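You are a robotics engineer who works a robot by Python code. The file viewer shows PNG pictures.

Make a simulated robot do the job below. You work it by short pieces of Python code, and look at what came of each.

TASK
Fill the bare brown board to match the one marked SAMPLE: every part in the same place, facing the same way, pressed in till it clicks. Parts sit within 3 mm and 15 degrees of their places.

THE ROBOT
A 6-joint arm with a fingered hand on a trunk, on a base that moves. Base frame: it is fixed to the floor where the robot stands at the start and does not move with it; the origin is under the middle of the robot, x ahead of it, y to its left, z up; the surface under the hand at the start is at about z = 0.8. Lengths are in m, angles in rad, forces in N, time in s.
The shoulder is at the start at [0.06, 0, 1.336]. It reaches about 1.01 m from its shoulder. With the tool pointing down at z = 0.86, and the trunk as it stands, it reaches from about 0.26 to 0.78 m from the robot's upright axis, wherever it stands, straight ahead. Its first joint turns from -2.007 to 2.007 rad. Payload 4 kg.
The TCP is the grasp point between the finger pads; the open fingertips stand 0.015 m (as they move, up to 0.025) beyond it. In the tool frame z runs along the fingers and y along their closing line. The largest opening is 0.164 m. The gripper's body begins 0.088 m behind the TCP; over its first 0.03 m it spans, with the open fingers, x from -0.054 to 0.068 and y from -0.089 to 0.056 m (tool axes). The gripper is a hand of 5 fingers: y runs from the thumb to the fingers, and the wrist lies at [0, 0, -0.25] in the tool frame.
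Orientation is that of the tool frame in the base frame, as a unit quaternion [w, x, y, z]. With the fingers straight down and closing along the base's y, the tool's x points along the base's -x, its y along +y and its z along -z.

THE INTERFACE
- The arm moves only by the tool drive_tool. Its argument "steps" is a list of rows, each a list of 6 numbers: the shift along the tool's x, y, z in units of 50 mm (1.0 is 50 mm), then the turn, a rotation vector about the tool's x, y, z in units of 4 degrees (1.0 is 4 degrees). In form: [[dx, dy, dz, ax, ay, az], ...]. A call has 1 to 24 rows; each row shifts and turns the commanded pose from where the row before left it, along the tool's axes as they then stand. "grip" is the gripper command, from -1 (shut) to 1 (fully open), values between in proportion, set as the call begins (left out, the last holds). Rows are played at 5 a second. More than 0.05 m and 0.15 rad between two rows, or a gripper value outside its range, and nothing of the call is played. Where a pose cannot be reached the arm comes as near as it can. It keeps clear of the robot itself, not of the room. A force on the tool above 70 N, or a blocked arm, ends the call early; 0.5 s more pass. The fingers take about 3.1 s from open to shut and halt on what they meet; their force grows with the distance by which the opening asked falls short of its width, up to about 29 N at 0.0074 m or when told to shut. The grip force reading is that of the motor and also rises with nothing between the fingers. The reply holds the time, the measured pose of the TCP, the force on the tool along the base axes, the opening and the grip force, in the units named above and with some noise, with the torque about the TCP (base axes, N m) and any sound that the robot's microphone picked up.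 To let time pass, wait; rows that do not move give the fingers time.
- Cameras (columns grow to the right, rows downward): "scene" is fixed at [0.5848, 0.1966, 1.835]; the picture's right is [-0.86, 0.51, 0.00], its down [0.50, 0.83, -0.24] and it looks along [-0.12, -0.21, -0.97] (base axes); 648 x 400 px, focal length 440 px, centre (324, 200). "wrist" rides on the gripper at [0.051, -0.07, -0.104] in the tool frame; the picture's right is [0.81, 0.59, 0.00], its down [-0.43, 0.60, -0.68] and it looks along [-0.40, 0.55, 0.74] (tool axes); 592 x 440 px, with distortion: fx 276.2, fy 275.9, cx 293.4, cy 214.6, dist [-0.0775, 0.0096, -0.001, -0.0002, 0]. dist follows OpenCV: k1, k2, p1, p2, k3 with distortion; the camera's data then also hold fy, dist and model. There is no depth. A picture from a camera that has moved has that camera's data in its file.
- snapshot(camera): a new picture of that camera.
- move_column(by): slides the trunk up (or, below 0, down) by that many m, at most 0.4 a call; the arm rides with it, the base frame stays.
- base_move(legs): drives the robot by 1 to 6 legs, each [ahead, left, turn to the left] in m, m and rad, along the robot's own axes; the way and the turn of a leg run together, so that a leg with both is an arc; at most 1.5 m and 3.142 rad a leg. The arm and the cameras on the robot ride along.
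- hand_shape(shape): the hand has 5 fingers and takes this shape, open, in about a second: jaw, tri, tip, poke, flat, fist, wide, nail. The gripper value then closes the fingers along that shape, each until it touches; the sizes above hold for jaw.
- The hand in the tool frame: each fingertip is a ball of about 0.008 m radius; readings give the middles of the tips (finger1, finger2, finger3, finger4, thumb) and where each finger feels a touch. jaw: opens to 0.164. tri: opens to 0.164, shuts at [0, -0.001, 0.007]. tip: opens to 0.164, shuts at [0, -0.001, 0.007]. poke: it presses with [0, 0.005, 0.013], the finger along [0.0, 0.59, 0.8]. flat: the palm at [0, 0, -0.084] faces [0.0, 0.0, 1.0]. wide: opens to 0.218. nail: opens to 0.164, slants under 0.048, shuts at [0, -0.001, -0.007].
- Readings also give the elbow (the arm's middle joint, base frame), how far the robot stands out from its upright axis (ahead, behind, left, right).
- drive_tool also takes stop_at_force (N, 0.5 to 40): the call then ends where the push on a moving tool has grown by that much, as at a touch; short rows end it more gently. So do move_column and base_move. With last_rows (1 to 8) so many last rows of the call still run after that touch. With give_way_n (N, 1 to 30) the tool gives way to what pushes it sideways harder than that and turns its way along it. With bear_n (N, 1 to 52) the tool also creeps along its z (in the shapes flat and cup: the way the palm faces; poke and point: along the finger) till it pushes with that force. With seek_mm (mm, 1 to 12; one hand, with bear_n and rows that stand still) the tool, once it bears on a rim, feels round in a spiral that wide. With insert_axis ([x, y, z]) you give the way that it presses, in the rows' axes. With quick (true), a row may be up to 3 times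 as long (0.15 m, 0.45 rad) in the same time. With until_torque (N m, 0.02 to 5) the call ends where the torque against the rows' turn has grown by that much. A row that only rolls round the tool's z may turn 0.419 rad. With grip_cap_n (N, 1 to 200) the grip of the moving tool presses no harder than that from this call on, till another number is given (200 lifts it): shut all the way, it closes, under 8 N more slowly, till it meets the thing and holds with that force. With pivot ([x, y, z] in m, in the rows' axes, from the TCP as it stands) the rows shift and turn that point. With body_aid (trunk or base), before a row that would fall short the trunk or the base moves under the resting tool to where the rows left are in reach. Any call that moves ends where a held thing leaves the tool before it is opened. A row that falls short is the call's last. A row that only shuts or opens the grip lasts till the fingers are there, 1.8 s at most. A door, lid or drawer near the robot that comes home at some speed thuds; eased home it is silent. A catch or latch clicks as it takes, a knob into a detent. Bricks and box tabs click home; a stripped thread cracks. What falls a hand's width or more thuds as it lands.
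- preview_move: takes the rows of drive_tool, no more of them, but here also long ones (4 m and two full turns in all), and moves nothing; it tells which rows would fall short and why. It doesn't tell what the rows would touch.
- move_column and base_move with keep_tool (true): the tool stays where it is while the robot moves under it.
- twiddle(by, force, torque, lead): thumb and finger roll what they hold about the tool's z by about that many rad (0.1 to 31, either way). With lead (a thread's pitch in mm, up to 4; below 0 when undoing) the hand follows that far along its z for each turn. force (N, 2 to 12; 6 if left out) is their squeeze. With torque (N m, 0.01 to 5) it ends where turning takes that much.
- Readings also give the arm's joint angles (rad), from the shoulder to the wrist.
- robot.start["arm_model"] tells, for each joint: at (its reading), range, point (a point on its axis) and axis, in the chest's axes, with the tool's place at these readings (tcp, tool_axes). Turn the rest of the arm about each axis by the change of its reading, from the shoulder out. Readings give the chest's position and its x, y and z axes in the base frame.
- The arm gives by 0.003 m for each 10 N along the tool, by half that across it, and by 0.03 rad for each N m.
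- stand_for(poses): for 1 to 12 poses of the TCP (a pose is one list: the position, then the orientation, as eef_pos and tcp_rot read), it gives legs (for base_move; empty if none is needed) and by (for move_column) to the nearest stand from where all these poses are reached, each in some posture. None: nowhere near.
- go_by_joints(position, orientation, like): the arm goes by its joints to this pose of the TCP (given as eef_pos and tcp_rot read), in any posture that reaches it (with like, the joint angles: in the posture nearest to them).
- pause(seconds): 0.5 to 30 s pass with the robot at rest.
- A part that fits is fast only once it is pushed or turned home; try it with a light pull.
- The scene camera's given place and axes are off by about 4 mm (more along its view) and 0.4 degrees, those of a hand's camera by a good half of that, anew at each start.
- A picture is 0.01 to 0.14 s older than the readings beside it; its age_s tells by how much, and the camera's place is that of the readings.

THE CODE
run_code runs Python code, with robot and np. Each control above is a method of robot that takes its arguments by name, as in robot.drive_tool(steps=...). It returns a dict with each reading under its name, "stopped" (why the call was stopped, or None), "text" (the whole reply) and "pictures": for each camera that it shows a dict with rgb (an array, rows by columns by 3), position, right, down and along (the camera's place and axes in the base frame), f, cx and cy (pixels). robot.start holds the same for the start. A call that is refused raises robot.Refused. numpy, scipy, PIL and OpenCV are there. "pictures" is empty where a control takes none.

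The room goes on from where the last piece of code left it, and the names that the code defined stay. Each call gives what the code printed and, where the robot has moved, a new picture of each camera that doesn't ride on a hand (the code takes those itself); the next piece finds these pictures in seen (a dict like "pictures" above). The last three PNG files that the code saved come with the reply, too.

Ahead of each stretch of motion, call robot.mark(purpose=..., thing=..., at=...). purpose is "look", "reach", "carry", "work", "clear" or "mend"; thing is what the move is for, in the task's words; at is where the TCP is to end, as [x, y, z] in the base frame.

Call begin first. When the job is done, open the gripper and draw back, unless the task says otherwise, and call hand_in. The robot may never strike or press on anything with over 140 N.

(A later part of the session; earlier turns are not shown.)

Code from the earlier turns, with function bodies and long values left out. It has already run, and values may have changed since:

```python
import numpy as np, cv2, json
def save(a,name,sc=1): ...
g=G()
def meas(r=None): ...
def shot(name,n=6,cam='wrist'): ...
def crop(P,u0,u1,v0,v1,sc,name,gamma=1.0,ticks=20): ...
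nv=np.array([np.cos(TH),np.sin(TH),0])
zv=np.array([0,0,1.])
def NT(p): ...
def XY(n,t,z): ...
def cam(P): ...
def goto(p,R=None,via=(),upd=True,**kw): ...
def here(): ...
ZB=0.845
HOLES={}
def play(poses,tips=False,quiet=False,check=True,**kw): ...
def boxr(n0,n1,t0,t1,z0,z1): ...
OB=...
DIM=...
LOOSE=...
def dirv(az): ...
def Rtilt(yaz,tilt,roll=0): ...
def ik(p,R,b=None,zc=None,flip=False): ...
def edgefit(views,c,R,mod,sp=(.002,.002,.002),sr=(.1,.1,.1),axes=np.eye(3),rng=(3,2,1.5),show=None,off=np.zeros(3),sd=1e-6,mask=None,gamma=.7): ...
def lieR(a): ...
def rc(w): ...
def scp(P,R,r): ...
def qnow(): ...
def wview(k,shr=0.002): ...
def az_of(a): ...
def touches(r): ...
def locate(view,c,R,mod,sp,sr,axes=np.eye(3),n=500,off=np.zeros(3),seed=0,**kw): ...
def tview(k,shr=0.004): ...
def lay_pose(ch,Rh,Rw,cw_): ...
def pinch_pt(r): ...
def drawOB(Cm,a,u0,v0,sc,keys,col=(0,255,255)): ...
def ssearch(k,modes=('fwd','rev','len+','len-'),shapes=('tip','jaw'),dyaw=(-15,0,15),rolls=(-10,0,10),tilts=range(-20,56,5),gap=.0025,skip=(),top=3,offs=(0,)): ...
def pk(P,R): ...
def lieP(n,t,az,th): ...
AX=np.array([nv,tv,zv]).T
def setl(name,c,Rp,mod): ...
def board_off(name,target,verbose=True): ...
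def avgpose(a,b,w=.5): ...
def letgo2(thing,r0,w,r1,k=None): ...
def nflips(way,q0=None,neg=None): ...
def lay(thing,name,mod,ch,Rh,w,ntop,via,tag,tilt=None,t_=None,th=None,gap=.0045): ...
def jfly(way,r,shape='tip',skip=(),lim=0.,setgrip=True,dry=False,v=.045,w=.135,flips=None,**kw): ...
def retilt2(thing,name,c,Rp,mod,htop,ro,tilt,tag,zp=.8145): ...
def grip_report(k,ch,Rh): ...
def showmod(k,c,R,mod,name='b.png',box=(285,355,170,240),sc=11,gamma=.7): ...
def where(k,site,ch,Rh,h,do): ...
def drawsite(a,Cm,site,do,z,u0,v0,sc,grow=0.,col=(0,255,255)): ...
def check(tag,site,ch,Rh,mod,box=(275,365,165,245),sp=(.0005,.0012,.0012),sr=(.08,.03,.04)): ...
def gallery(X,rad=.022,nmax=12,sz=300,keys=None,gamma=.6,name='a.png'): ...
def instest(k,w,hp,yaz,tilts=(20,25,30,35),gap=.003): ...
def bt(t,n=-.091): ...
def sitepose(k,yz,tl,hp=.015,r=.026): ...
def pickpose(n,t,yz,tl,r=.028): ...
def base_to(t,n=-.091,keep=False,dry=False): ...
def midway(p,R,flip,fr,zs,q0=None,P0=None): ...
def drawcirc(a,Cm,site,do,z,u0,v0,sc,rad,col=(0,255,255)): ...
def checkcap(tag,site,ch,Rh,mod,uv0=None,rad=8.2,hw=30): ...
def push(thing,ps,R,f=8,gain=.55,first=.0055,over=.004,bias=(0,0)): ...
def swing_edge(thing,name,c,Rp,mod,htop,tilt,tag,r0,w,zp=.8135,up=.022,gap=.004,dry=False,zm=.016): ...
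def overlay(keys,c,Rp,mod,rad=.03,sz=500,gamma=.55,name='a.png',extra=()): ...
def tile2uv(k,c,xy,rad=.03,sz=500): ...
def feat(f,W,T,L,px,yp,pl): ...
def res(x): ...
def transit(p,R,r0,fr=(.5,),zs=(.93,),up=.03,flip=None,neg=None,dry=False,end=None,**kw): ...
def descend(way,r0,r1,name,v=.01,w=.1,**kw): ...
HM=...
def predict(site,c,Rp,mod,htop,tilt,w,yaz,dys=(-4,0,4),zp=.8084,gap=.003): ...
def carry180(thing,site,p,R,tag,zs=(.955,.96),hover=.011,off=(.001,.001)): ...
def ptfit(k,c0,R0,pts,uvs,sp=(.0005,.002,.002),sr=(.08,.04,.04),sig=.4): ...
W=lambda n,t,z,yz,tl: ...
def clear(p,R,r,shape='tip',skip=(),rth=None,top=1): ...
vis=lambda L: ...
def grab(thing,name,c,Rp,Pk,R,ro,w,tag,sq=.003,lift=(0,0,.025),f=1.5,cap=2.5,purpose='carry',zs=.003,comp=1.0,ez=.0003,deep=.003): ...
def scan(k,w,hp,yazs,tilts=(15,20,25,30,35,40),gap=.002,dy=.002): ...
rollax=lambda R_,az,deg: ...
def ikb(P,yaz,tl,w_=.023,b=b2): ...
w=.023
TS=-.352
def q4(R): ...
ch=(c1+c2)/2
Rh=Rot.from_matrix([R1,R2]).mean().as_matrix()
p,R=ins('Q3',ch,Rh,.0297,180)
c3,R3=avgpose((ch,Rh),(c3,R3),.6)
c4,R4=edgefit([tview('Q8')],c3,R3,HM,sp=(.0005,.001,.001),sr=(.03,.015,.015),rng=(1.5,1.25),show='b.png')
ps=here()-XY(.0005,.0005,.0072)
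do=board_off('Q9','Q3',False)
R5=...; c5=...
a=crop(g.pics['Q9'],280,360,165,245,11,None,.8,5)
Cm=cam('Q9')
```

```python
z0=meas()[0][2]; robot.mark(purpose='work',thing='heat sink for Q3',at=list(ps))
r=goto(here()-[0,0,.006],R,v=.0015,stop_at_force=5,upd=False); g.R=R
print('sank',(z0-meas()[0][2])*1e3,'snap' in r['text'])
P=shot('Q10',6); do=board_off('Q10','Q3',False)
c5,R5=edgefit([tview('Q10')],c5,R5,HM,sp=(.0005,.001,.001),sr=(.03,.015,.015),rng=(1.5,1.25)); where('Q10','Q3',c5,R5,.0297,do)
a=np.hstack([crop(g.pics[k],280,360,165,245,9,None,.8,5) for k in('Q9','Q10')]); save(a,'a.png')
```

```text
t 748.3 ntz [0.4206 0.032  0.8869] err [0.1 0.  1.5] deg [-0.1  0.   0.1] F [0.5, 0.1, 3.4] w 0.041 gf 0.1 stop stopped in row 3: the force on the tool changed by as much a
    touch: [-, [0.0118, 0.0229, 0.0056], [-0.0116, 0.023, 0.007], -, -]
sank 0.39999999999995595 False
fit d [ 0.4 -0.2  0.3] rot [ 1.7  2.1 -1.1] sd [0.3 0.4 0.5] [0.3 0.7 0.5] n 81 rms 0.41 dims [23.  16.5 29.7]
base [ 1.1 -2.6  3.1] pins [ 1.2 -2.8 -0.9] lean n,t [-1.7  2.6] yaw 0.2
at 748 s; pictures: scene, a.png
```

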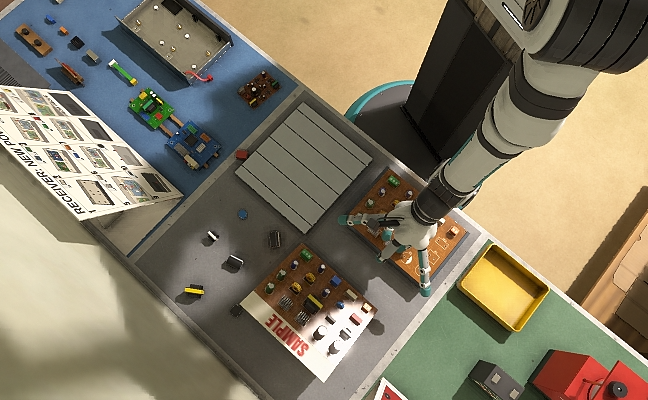

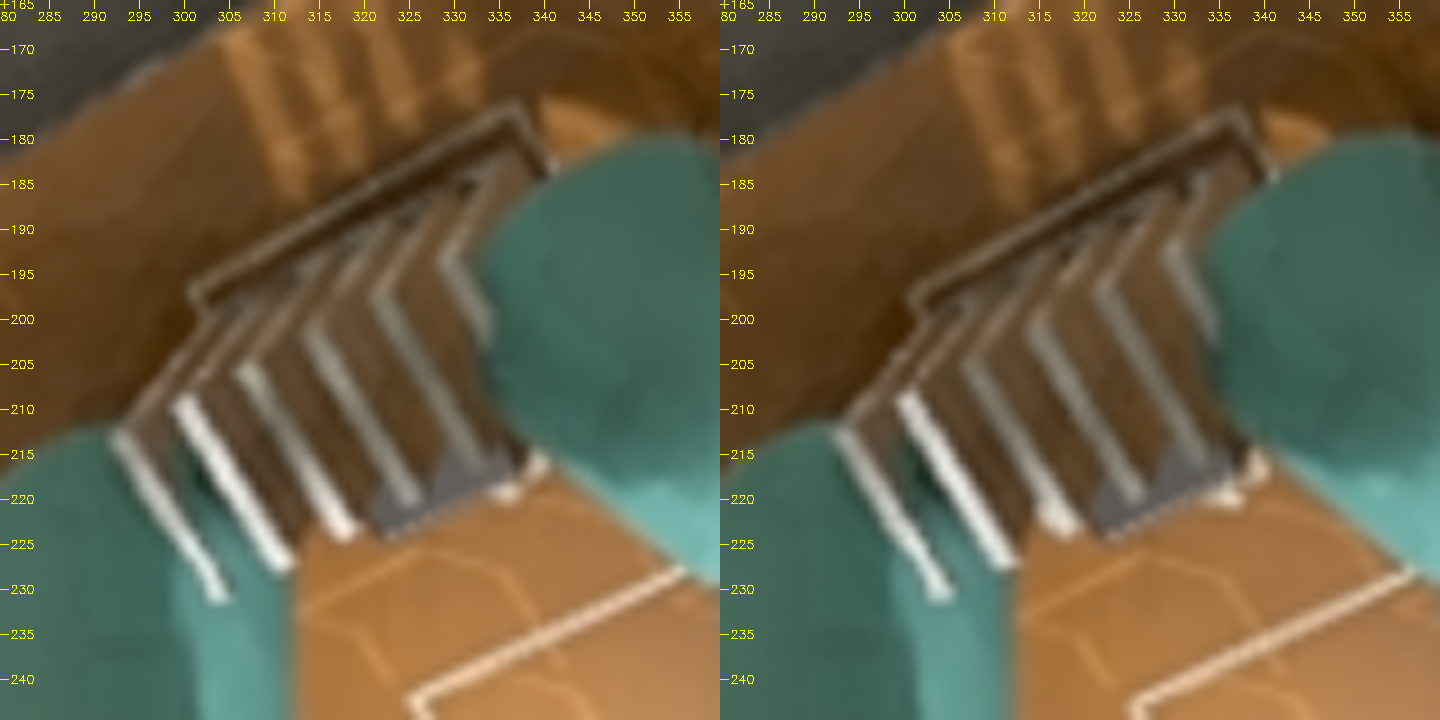

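```python
r1=rc(w+.0042); r=letgo2('heat sink for Q3',g.rf,w,r1)
n_,t_,_=HOLES['Q3']; OB['bQ3']=boxr(n_-.00375,n_+.00825,t_-.0115,t_+.0115,ZB,ZB+.0297); OB['bQ3c']=boxr(n_-.00825,n_-.00375,t_-.00525,t_+.00525,ZB,ZB+.017)
P=shot('Q11',6); Cm=cam('Q11'); do=board_off('Q11','Q3'); a=crop(P,270,450,120,260,7,None,.7,10)
sv={x:OB[x] for x in('bQ4','bQ4c','bQ3','bQ3c')}
for x in sv: OB[x]=(sv[x][0]+do,)+tuple(sv[x][1:])
drawOB(Cm,a,270,120,7,list(sv)); OB.update(sv); save(a,'a.png')
```

```text
t 749.4 ntz [0.4246 0.0328 0.8875] err [ 0.6  1.  -1.9] deg [-0.  -0.   0.1] F [1.9, -0.6, -0.9] w 0.0477 gf 0.0 stop 
    mean force: [1.66, -1.07, -0.31]
    touch: [-, [0.0135, 0.0257, 0.0061], [-0.0123, 0.0254, 0.0064], -, -]
t 750.7 ntz [0.4264 0.0309 0.8887] err [ 0.2 -1.  -2.6] deg [-0.  -0.2  0.1] F [2.3, -1.2, -1.5] w 0.0549 gf 0.0 stop 
    mean force: [2.46, -0.57, -1.97]
    touch: [-, [0.0119, 0.0292, 0.0069], [-0.0124, 0.0292, 0.006], -, -]
t 751.8 ntz [0.4261 0.032  0.8896] err [-0.9 -0.3 -1.9] deg [-0.1 -0.2  0.3] F [1.8, -1.3, -1.0] w 0.0572 gf 0.1 stop 
    mean force: [2.55, -1.11, -1.24]
    touch: [-, [0.0127, 0.0301, 0.0064], [-0.0114, 0.0299, 0.0064], -, -]
t 752.4 ntz [0.4256 0.0322 0.8898] err [-1.4 -0.2 -1.7] deg [-0.  -0.   0.1] F [1.1, -0.5, 0.1] w 0.0576 gf 0.0 stop 
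    mean force: [1.1, -1.02, -0.82]
    touch: [-, [0.0131, 0.0291, 0.0058], -, -, -]
x [19.3 21.1] want 21.6 touch no pop
board offset mm [1.86 1.75] [('T8', 1, [1.9, 1.5]), ('D7', -1, [1.5, 1.3]), ('C1', -1, [1.8, 2.4]), ('V12', -1, [2.1, 1.9]), ('L6', -1, [2.0, 2.0]), ('V12', 1, [2.1, 2.0]), ('C1', 1, [1.9, 2.2]), ('L6', 1, [2.0, 1.7])]
at 752 s; pictures: scene, a.png
```

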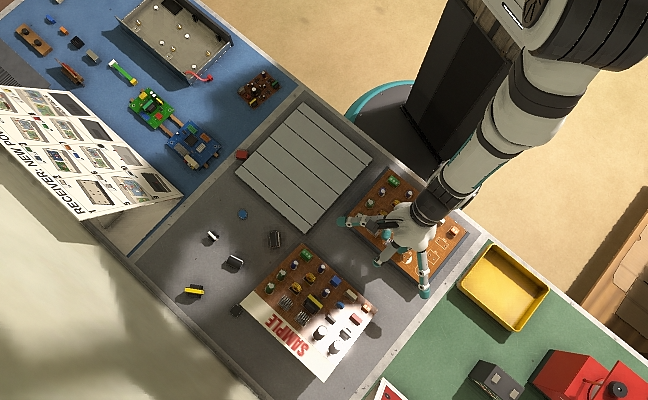

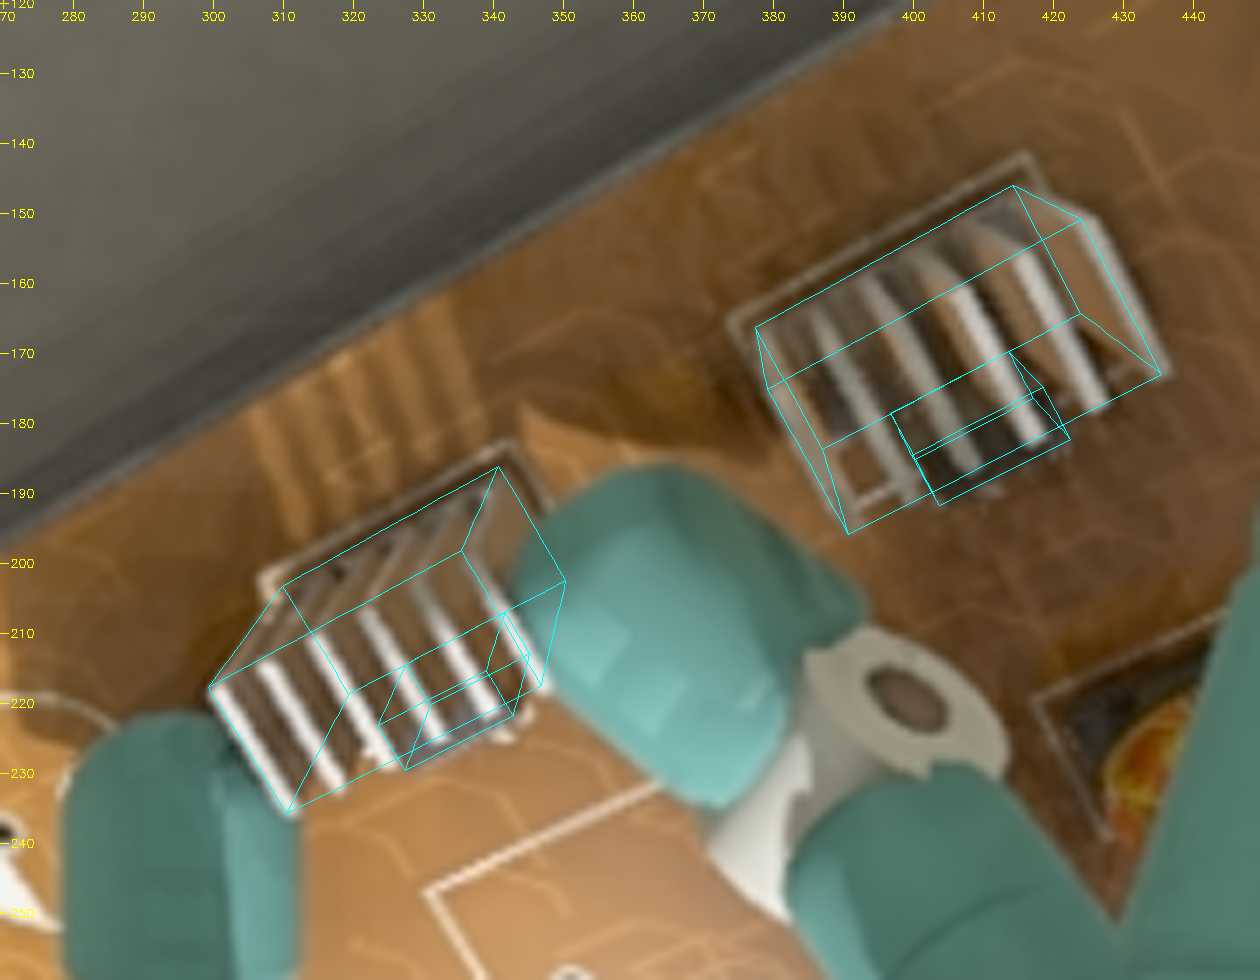

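```python
r=play([(g.p+XY(.0006,-.0008,0),g.R)]*3); print(r['fingertips'][1:3],touches(r))
ssearch('red',shapes=('tip',),dyaw=(-10,0,10),rolls=(0,))
gallery(XY(.4605,-.3865,.805),rad=.035,nmax=8)
```

```text
t 753.1 ntz [0.4261 0.0314 0.8897] err [-0.1 -0.1 -0.1] deg [-0.1  0.   0.1] F [0.4, 0.4, 0.1] w 0.0582 gf 0.1 stop 
    mean force: [0.22, 0.07, 0.02]
[[0.0212, 0.029, 0.0059], [-0.0211, 0.0286, 0.0059]] None
red fwd tip [(10, 0, 5, 0, (-7.4, 'plate', 'f3')), (10, 0, 10, 0, (-7.4, 'plate', 'f3')), (10, 0, 15, 0, (-7.4, 'plate', 'f3'))]
red rev tip [(0, 0, -5, 0, (-7.9, 'plate', 'f2')), (0, 0, 0, 0, (-7.9, 'plate', 'f2')), (0, 0, 5, 0, (-7.9, 'plate', 'f2'))]
red len+ tip [(-10, 0, 15, 0, (1.8, 'plate', 'f2')), (-10, 0, 20, 0, (1.8, 'plate', 'f2')), (-10, 0, 25, 0, (1.8, 'plate', 'f2'))]
red len- tip [(-10, 0, 15, 0, (-1.7, 'plate', 'f3')), (-10, 0, 20, 0, (-2.9, 'plate', 'f3')), (0, 0, 10, 0, (-3.5, 'plate', 'f3'))]
at 753 s; pictures: scene, a.png
```

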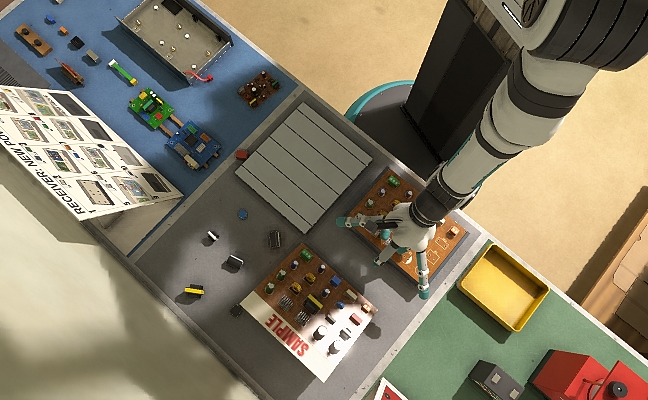

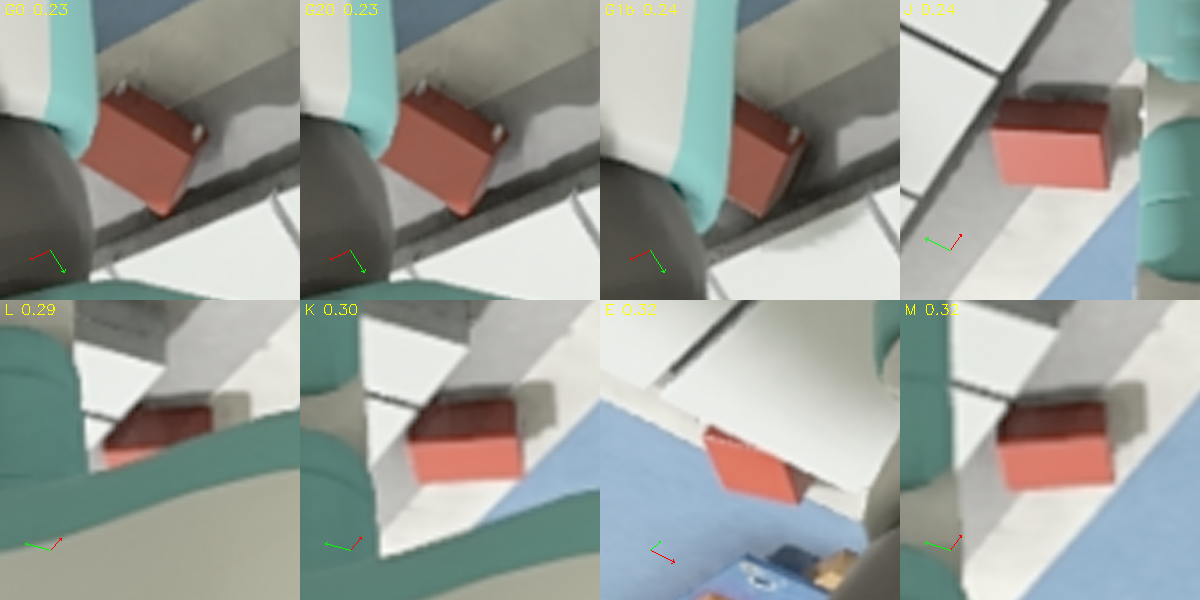

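```python
RM=('box',[.026,.011,.017]); c,Rp=lieP(.4605,-.3865,-146,.011)
c,Rp=edgefit([wview(k) for k in('G0','J','M')],c,Rp,RM,sp=(.002,.002,.0003),sr=(.003,.003,.05),axes=AX,sd=.001,show='b.png'); print(NT(c),az_of(-Rp[:,2]))
LOOSE['red']=('C11',*NT(c)[:2],az_of(-Rp[:,2])); setl('red',c,Rp,RM)
ssearch('red',modes=('len+',),shapes=('tip',),dyaw=(-10,-5,0),rolls=(0,),offs=(-.004,-.002,0,.002,.004),tilts=range(5,40,5),top=8)
```

```text
fit d [ 1.6 -0.7 -1.3] rot [-0.  -0.  -1.2] sd [0.1 0.1 0.1] [0.2 0.2 0.4] n 221 rms 0.52 dims [25.  10.5 18.5]
[ 0.4621 -0.3872  0.8042] -147.17312028972933
red len+ tip [(0, 0, 15, 0.004, (2.8, 'table', 'f2')), (0, 0, 20, 0.004, (2.8, 'table', 'f2')), (0, 0, 25, 0.004, (2.8, 'table', 'f2')), (0, 0, 30, 0.004, (2.8, 'table', 'f2')), (0, 0, 35, 0.004, (2.8, 'table', 'f2')), (-5, 0, 15, 0.002, (2.8, 'table', 'f2')), (-5, 0, 20, 0.002, (2.8, 'table', 'f2')), (-5, 0, 25, 0.002, (2.8, 'table', 'f2'))]
at 753 s; pictures: none, as the robot has not moved
```

```python
RM=('box',[.025,.0108,.018]); c=np.r_[c[:2],.8054]
c,Rp=edgefit([wview(k) for k in('G0','J','M')],c,Rp,RM,sp=(.002,.002,.0005),sr=(.003,.003,.05),axes=AX,sd=.001); print(NT(c),az_of(-Rp[:,2]))
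overlay(['G0','J','M'],c,Rp,RM,rad=.025,sz=500,name='a.png')
Pk=np.r_[(c+np.cross(zv,-Rp[:,2])*0)[:2],.809]
for of in(0,.002,.004):
  for dy in(0,-5):
    R=Rtilt(az_of(-Rp[:,2])+90+dy,22); P_=Pk+np.cross(zv,-Rp[:,2])*of; r_=rc(.018+.007); print(of,dy,NT(P_),clear(scp(P_,R,r_),R,r_,skip=('lred',),top=3),ikb(P_,az_of(R[:,1]),22,b=None))
```

```text
fit d [ 0.   0.  -1.2] rot [-0. -0.  0.] sd [0.1 0.1 0.1] [0.2 0.2 0.4] n 218 rms 0.51 dims [24.9 10.6 18.5]
[ 0.4621 -0.3872  0.8042] -147.14647371804887
0 0 [ 0.4621 -0.3872  0.809 ] [(-0.9, 'plate', 'f2'), (2.0, 'table', 'f2'), (25.9, 'pcb2', 'f3')] [([0.2, 1.62, 0.9, 0.22, 0.98, 0.34], 0.44), ([0.2, 1.62, 0.9, -2.93, -0.98, -2.8], -0.06)]
0 -5 [ 0.4621 -0.3872  0.809 ] [(0.6, 'plate', 'f2'), (2.0, 'table', 'f2'), (26.7, 'pcb2', 'f2')] [([0.21, 1.61, 0.92, 0.25, 0.95, 0.39], 0.46), ([0.21, 1.61, 0.92, -2.89, -0.95, -2.75], -0.03)]
0.002 0 [ 0.4632 -0.3889  0.809 ] [(0.8, 'plate', 'f2'), (2.0, 'table', 'f2'), (24.7, 'pcb2', 'f3')] [([0.2, 1.63, 0.89, 0.21, 0.98, 0.34], 0.43), ([0.2, 1.63, 0.89, -2.93, -0.98, -2.8], -0.06)]
0.002 -5 [ 0.4632 -0.3889  0.809 ] [(2.0, 'table', 'f2'), (2.3, 'plate', 'f2'), (25.3, 'pcb2', 'f2')] [([0.21, 1.62, 0.91, 0.25, 0.96, 0.39], 0.45), ([0.21, 1.62, 0.91, -2.89, -0.96, -2.75], -0.03)]
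0.004 0 [ 0.4643 -0.3905  0.809 ] [(2.0, 'table', 'f2'), (2.4, 'plate', 'f2'), (23.6, 'pcb2', 'f3')] [([0.2, 1.63, 0.87, 0.21, 0.99, 0.34], 0.42), ([0.2, 1.63, 0.87, -2.93, -0.99, -2.8], -0.07)]
0.004 -5 [ 0.4643 -0.3905  0.809 ] [(2.0, 'table', 'f2'), (4.0, 'plate', 'f2'), (23.9, 'pcb2', 'f2')] [([0.21, 1.62, 0.9, 0.25, 0.97, 0.39], 0.45), ([0.21, 1.62, 0.9, -2.89, -0.97, -2.75], -0.03)]
at 753 s; pictures: a.png
```

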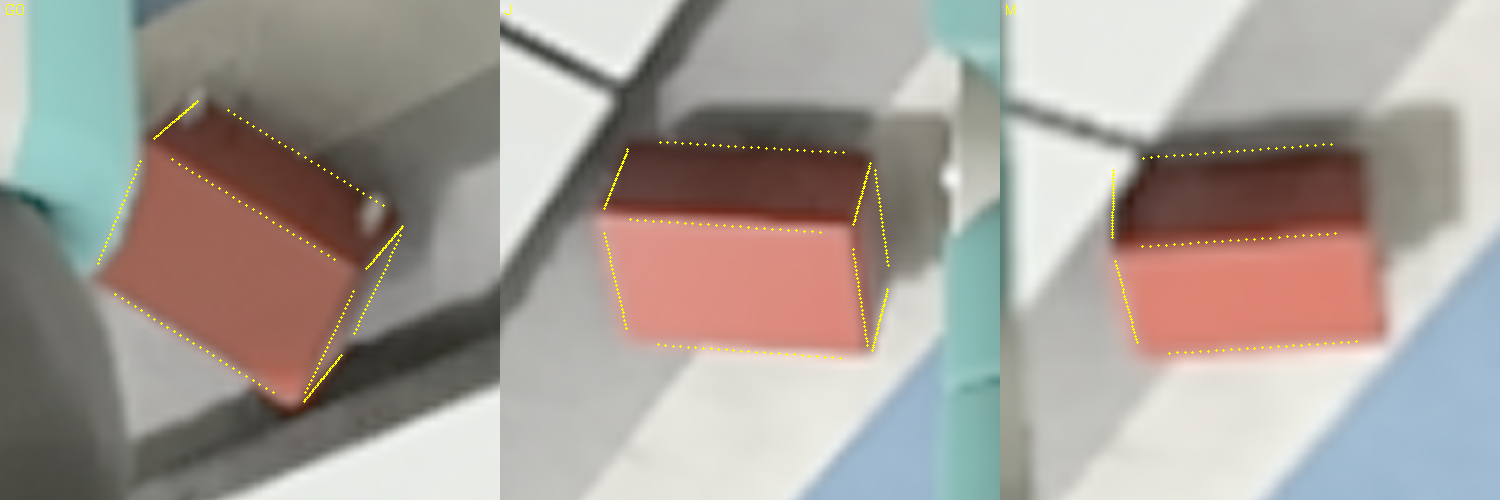

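```python
RM=('box',[.025,.0106,.0185]); c=np.r_[c[:2],.8053]; setl('red',c,Rp,RM); w=.0185; ro=rc(w+.007)
Pk=np.r_[(c+np.cross(zv,-Rp[:,2])*.003)[:2],.809]; R=Rtilt(az_of(-Rp[:,2])+90-3,22)
robot.mark(purpose='reach',thing='red capacitor for C11',at=list(scp(Pk,R,ro)))
r=goto(here()+[0,0,.02],g.R,v=.008); print('POP' if 'pop' in r['text'] else 'no pop')
ph=scp(Pk+[0,0,.05],R,ro); wm,fm=midway(ph,R,False,(.15,.45,.78),(.925,.935,.90))
way=wm+[(ph,R),(scp(Pk+[0,0,.02],R,ro),R)]; g.r0=r1
try: r=jfly(way,ro,flips=fm+[False,False],w=.147,skip=('lred',))
finally: g.r0=None
P=shot('R1',6); c,Rp=locate(wview('R1'),c,Rp,RM,(.0015,.0015,.0003),(.003,.003,.03),axes=AX,show='b.png',sd=.0007); print(NT(c),az_of(-Rp[:,2]),NT(pinch_pt(ro)))
a=crop(P,250,410,140,280,6,None,.7,10); drawOB(cam('R1'),a,250,140,6,['plate']); save(a,'a.png')
```

```text
t 754.5 ntz [0.4259 0.0314 0.9097] err [-0.3 -0.1 -0.1] deg [-0.1 -0.   0.2] F [1.2, -0.3, 0.7] w 0.0585 gf 0.0 stop 
no pop
[-0.76  1.07  0.    2.01 -2.1   0.52 -0.06]
[-0.59  1.11  0.    1.83 -1.28  0.67  0.09]
[-0.16  1.28  0.    1.39 -0.37  0.84  0.26]
clearance 8.7 ('bQ3', 'f3') 0 / 31
t 761.5 ntz [ 0.4517 -0.3708  0.8462] err [ 0.3 -1.8  0. ] deg [ 0.1  0.1 -0.1] F [0.3, 0.4, 0.0] w 0.0532 gf 0.1 stop 
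coarse [ 0.5 -0.  -0.1] [0.  0.  0.8] 24.0
fit d [0.3 0.1 0. ] rot [0.  0.  1.3] sd [0.1 0.2 0.3] [0.2 0.2 0.7] n 69 rms 0.43 dims [25.1 11.3 18.4]
[ 0.463  -0.3871  0.8052] -145.08906485461205 [ 0.4635 -0.3915  0.829 ]
at 762 s; pictures: scene, b.png, a.png
```

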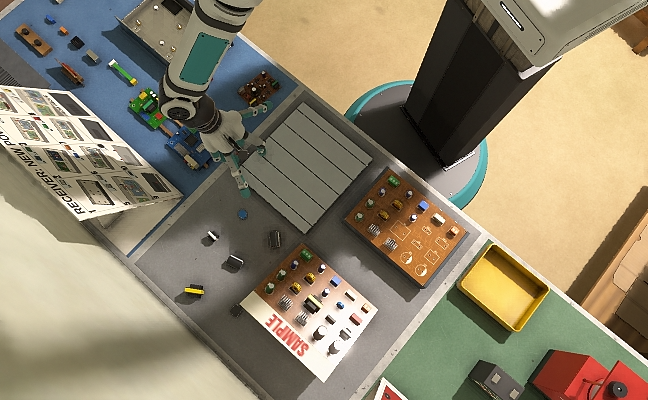

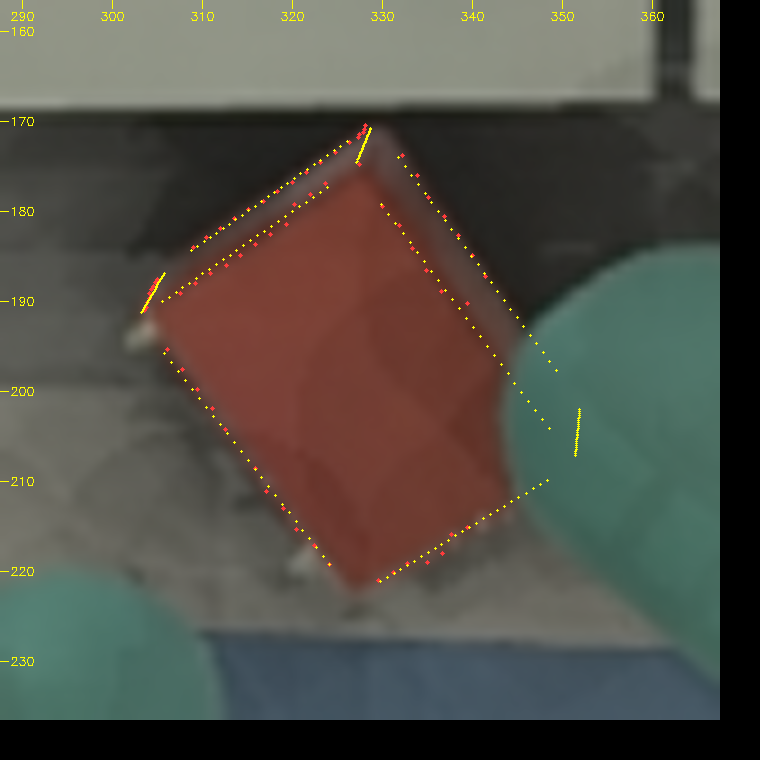

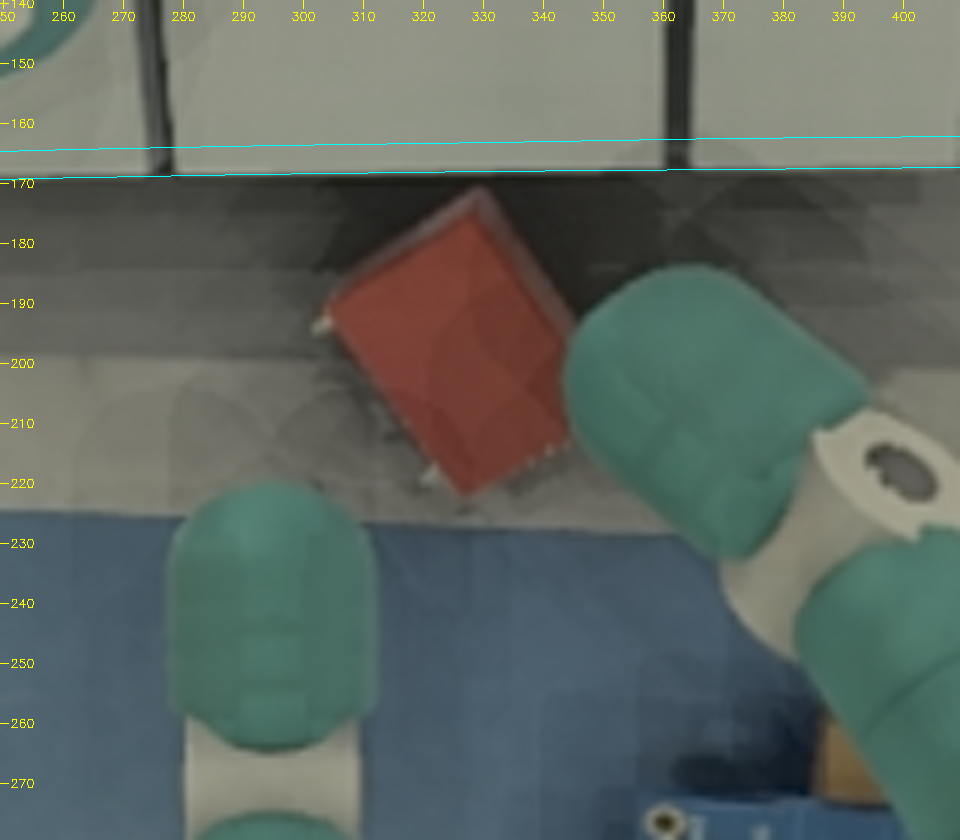

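```python
RM=('box',[.025,.011,.0184]); c=np.r_[c[:2],.8055]; setl('red',c,Rp,RM)
Pk=np.r_[(c+np.cross(zv,-Rp[:,2])*.0025)[:2],.8085]; R=Rtilt(az_of(-Rp[:,2])+90-4,22); print(clear(scp(Pk,R,ro),R,ro,skip=('lred',),top=3),clear(scp(Pk,R,rc(w)-.004),R,rc(w)-.004,skip=('lred',),top=3))
ch,Rh=grab('red capacitor for C11','red',c,Rp,Pk,R,ro,w,'R2',sq=.0035,cap=7,ez=0,lift=(0,-.002,.03))
c3,R3=locate(tview('R2b'),ch,Rh,RM,(.0005,.0015,.0015),(.08,.03,.04),show='b.png'); grip_report('R2b',c3,R3); print([NT((g.R@R3)[:,i]).round(3) for i in range(3)])
```

```text
[(1.5, 'plate', 'f2'), (1.5, 'table', 'f2'), (24.8, 'pcb2', 'f3')] [(1.5, 'table', 'f2'), (4.5, 'plate', 'f2'), (20.3, 'pcb2', 'f3')]
t 763.0 ntz [ 0.4533 -0.3674  0.8287] err [0.7 1.6 0. ] deg [ 0.2  0.2 -0.2] F [-0.6, 0.0, 0.0] w 0.0532 gf 0.1 stop 
t 764.1 ntz [ 0.4528 -0.3713  0.8284] err [-1.3  0.   1.2] deg [ 0.1 -0.  -0.1] F [0.0, -0.4, -0.1] w 0.0443 gf 0.1 stop 
    mean force: [0.25, 0.41, 0.32]
t 765.4 ntz [ 0.4533 -0.373   0.8249] err [ 1.  -1.5 -3.5] deg [ 0.1  0.1 -0.1] F [-0.2, 0.2, 0.5] w 0.0445 gf 0.0 stop stopped in row 4: the force on the tool changed by as much a
pinch pt [ 0.4637 -0.3904  0.8092] want [ 0.4644 -0.3891  0.8085]
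t 767.1 ntz [ 0.4548 -0.375   0.8246] err [-0.5  0.9  1.1] deg [ 0.1  0.1 -0.1] F [-0.2, -0.1, 0.9] w 0.0347 gf 0.1 stop 
    mean force: [-0.01, 0.14, 0.24]
    touch: [-, [0.0099, 0.0227, 0.0102], [-0.0099, 0.023, 0.0098], -, -]
t 768.6 ntz [ 0.4569 -0.3769  0.8542] err [1.4 1.6 0.7] deg [ 0.1 -0.  -0.1] F [0.1, 0.0, -0.5] w 0.0355 gf 0.1 stop 
    touch: [-, [0.0102, 0.0208, 0.006], [-0.0089, 0.0211, 0.0072], -, -]
[[0.0156, 0.0215, 0.0075], [-0.0161, 0.0219, 0.0066]] [0.0, -0.026, 0.0068]
coarse [ 0.  -1.  -0.6] [-1.5 -1.6 -1.4] 25.8
fit d [-0.3  0.4  0.6] rot [2.6 0.5 1.2] sd [0.3 0.6 0.7] [3.3 0.9 1.3] n 34 rms 0.45 dims [25.  11.  18.4]
balls in part frame (mm) [[-4.3, 4.2, 14.7], [-2.3, 4.4, -17.0]]
[array([-0.584,  0.811,  0.02 ]), array([ 0.024, -0.008,  1.   ]), array([ 0.811,  0.585, -0.014])]
at 769 s; pictures: scene, a.png, b.png
```

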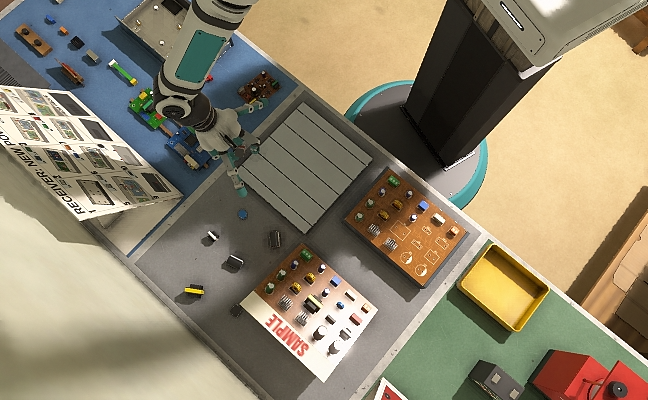

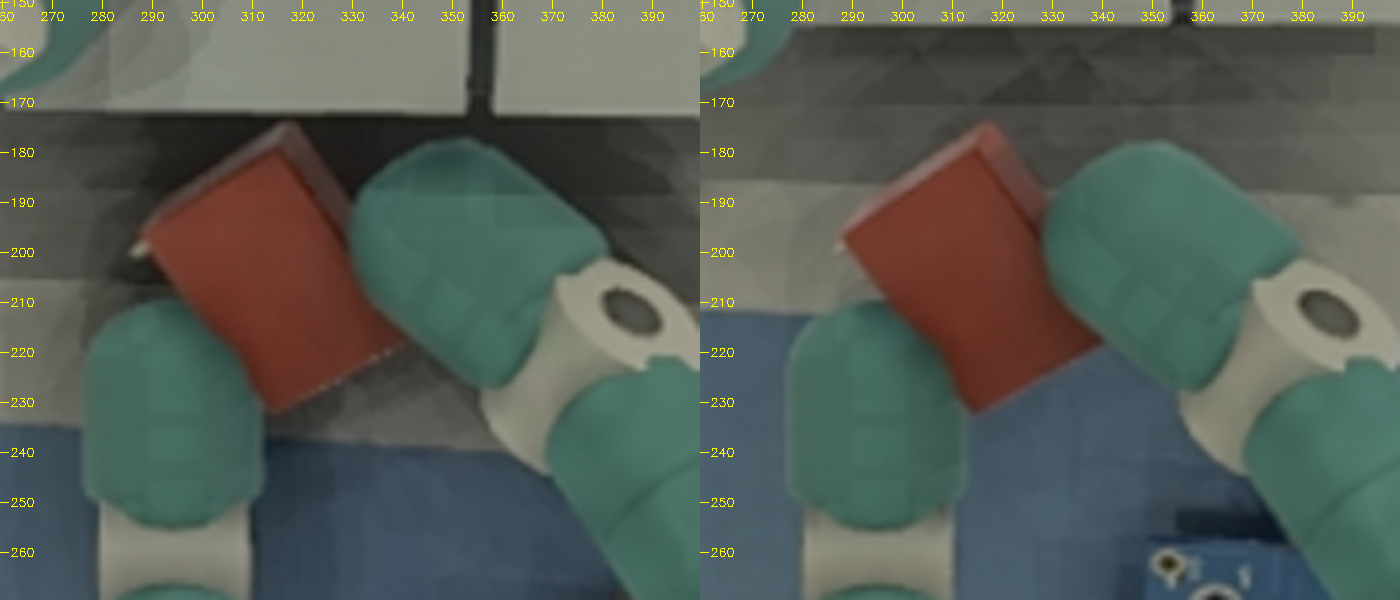

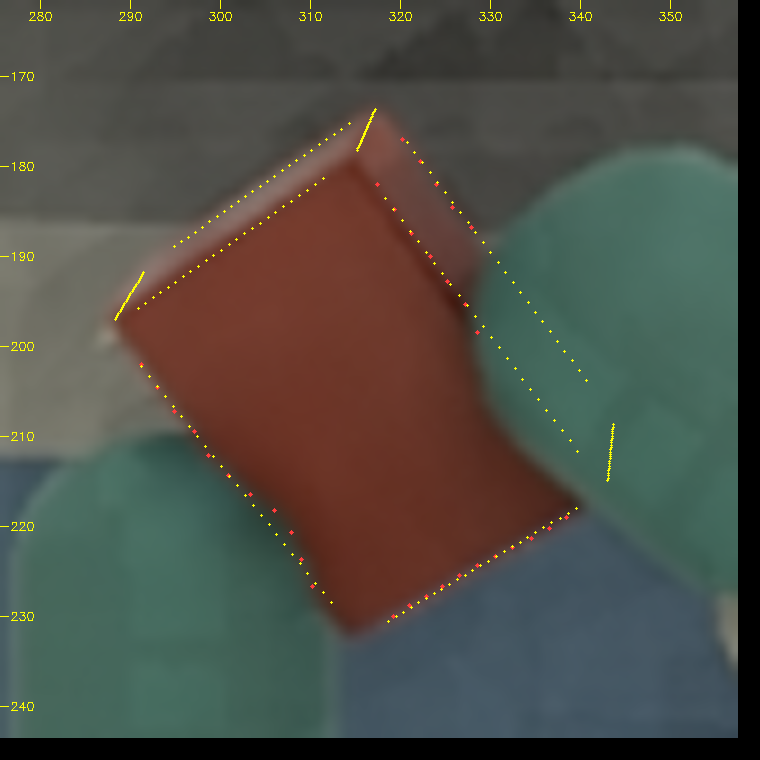

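```python
ch,Rh=c3,R3; DIM['C11']=(25,11,18.4)
cw=XY(.2105+.0092,TS,.8055); pl,Rl=lay_pose(ch,Rh,lieR(nv),cw); print(az_of(Rl[:,1]),np.degrees(np.arcsin(-Rl[2,1])),clear(pl,Rl,g.rl,top=3),clear(pl-Rl[:,1]*.809*(rc(w+.009)-g.rl),Rl,rc(w+.009),top=3),ik(pl,Rl).round(2),ik(pl,Rl,flip=True).round(2),qnow().round(2))
for hp in(.012,.0135): scan('C11',.025,hp,(-4,0,4),tilts=(20,25,30,35,40),gap=.003,dy=.003)
```

```text
85.49319360891992 20.91391095569531 [(2.9, 'table', 'f3'), (6.5, 'plate', 'f3'), (41.3, 'pcb1p', 'f4')] [(2.8, 'table', 'f3'), (3.4, 'plate', 'f3'), (35.8, 'pcb1p', 'f4')] [ 0.14  1.35  0.    2.02  0.82 -0.48 -2.71] [ 0.14  1.35  0.    2.02 -2.32  0.48  0.43] [0.21 1.55 0.   0.95 0.22 0.99 0.36]
-4   5.0 older/f2   5.0 older/f2   5.0 older/f2   5.0 older/f2   5.0 older/f2
0   5.0 older/f2   5.0 older/f2   5.0 older/f2   5.0 older/f2   5.0 older/f2
4   5.0 older/f2   5.0 older/f2   5.0 older/f2   5.0 older/f2   5.0 older/f2
-4   6.5 older/f2   6.5 older/f2   6.5 older/f2   6.5 older/f2   6.5 older/f2
0   6.5 older/f2   6.5 older/f2   6.5 older/f2   6.5 older/f2   6.5 older/f2
4   6.5 older/f2   6.5 older/f2   6.5 older/f2   6.5 older/f2   6.5 older/f2
at 769 s; pictures: none, as the robot has not moved
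```

```python
Rl=Rtilt(az_of(Rl[:,1]),21)
wm,fm=midway(pl+[0,0,.025],Rl,True,(.33,.66),(.865,.86))
print(nflips(wm+[(pl+[0,0,.025],Rl)]),fm)
c,Rp,ro=lay('red capacitor for C11','red',RM,ch,Rh,w,.2105,wm,'R3',tilt=21,gap=.0035)
```

```text
[-0.04  1.36  0.    1.42 -0.63  0.83  0.39]
[-0.11  1.29  0.    1.86 -1.48  0.66  0.43]
[False, False, True] [False, False]
lay yaz 85.5 tilt 20.9 roll 0.9
clearance 8.0 ('table', 'f2') 20 / 21
t 773.3 ntz [ 0.2185 -0.3656  0.828 ] err [-0.8  0.5 -1.2] deg [-0.1  0.1 -0.1] F [0.3, 0.4, 0.2] w 0.0364 gf 0.1 stop 
    touch: [-, [0.0094, 0.0214, 0.0061], [-0.0094, 0.0211, 0.0052], -, -]
t 775.0 ntz [ 0.218  -0.3667  0.823 ] err [-0.1 -1.2 -5. ] deg [-0.1  0.1 -0. ] F [0.1, 0.2, 0.9] w 0.0351 gf 0.1 stop stopped in row 5: the force on the tool changed by as much a
    touch: [-, [0.0093, 0.0206, 0.0068], [-0.0102, 0.0213, 0.0072], -, -]
vs plan [-1.1 -0.4 -1.2]
t 776.5 ntz [ 0.2191 -0.3712  0.825 ] err [ 1.3  0.7 -0.8] deg [-0.1  0.1 -0. ] F [-0.7, -0.1, -0.1] w 0.0463 gf 0.0 stop 
    mean force: [0.13, -0.09, 0.26]
    touch: [-, [0.0091, 0.0264, 0.0057], [-0.009, 0.0249, 0.0058], -, -]
t 777.2 ntz [ 0.218  -0.3736  0.8284] err [0.5 0.3 1.7] deg [-0.1  0.1 -0. ] F [-0.1, -0.8, 0.1] w 0.0531 gf 0.0 stop 
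    mean force: [-0.01, 0.14, 0.07]
x of f2,f3 [ 20.3 -21.1] free
coarse [ 0.5 -0.7 -0.1] [ 0.1  0.  -0.7] 23.5
fit d [-1.  -0.4  2.3] rot [-0.   0.1 -1.8] sd [0.2 0.2 0.6] [0.3 0.3 0.5] n 80 rms 0.47 dims [25.  11.  18.4]
[ 0.2187 -0.3533  0.8077] -2.496018268768432
at 777 s; pictures: scene, a.png, b.png
```

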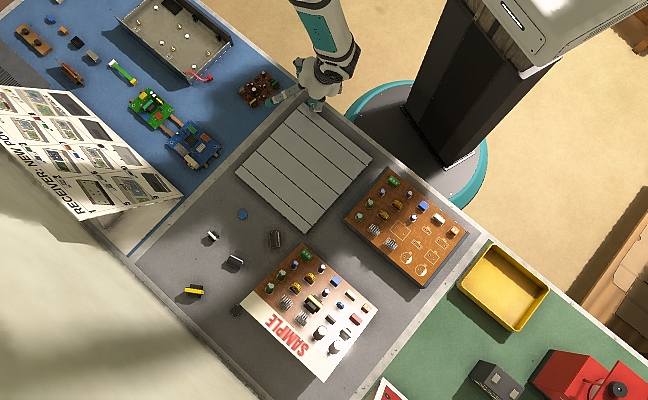

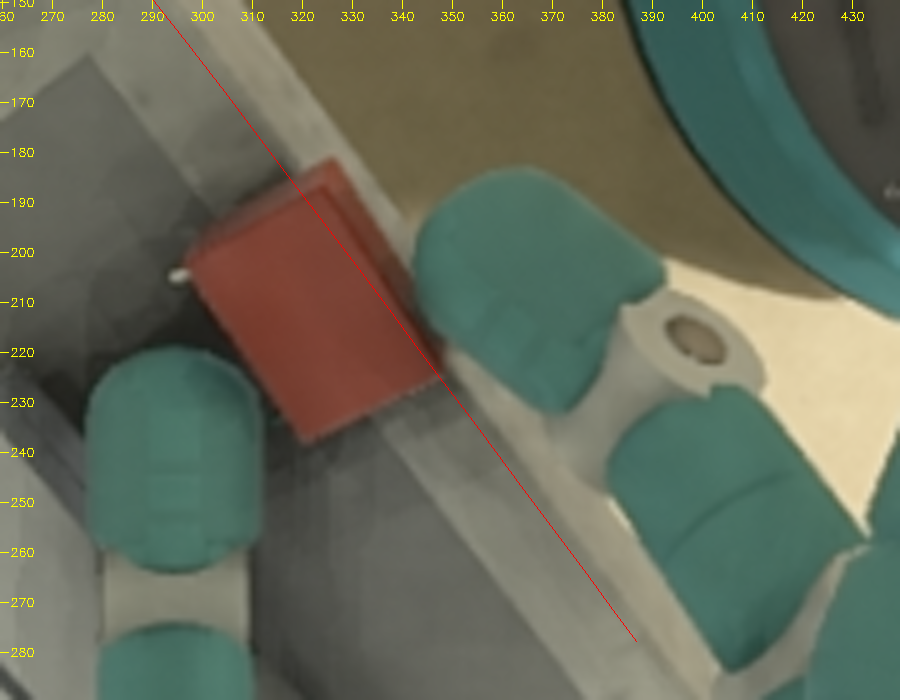

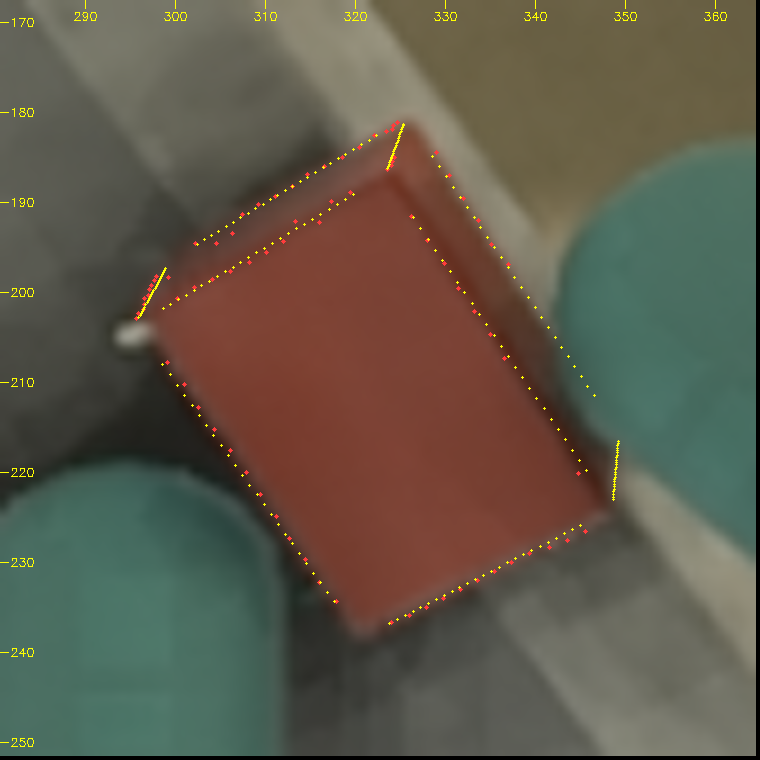

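```python
c=XY(.2191,-.353,.8057); Rp=lieR(dirv(-2.3)); setl('red',c,Rp,RM); r0=ro; w=.025
swing_edge('red capacitor for C11','red',c,Rp,RM,.0045,-63,'R4',r0,w,dry=True)
```

```text
[ 0.6   1.22  0.    2.   -1.8  -0.21  0.01]
clearance 9.5 ('table', 'f4') 11 / 17
bump [0.007 0.014 0.021]
every row is in reach
fingertips at the last pose, as now bent (base frame): [[0.225, -0.178, 0.795], [0.301, -0.253, 0.837], [0.312, -0.292, 0.837], [0.286, -0.395, 0.796], [0.27, -0.282, 0.786]] 17
at 777 s; pictures: scene
```

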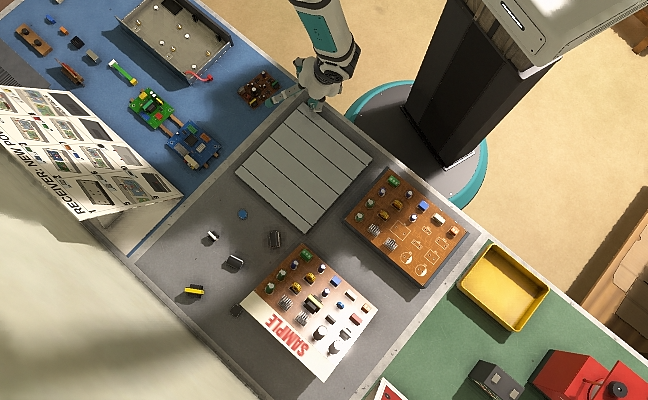

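```python
c4,R4,ro=swing_edge('red capacitor for C11','red',c,Rp,RM,.0045,-63,'R4',r0,w)
```

```text
[ 0.6   1.22  0.    2.   -1.8  -0.21  0.01]
clearance 9.5 ('table', 'f4') 11 / 17
bump [0.007 0.014 0.021]
t 781.8 ntz [ 0.1869 -0.3512  0.8181] err [ 1.   1.  -2.8] deg [ 0.  -0.2  0. ] F [0.7, 1.0, -0.9] w 0.0531 gf 0.0 stop 
clearance 3.6 ('table', 'f3') 5 / 6
t 783.3 ntz [ 0.1929 -0.3532  0.7874] err [ 0.4 -1.2  0.8] deg [0.5 0.1 0.2] F [-0.6, -0.1, 0.1] w 0.0666 gf 0.2 stop 
[1.241, 1.848, 0.0, 1.726, -1.314, -1.169, -0.469]
coarse [-0.1  0.3  0. ] [ 0.  -0.  -0.5] 26.9
fit d [ 1.2 -0.6  0.1] rot [-0.2 -0.4 -2.1] sd [0.7 0.2 0.2] [0.3 0.5 0.6] n 98 rms 0.73 dims [25.  11.  18.4]
[ 0.2202 -0.3533  0.8059] -4.869962812365721 [ 0.2144 -0.354   0.8143] [[0.025, 0.0338, 0.0075], [-0.0248, 0.0344, 0.0066]]
at 783 s; pictures: scene, b.png, a.png
```

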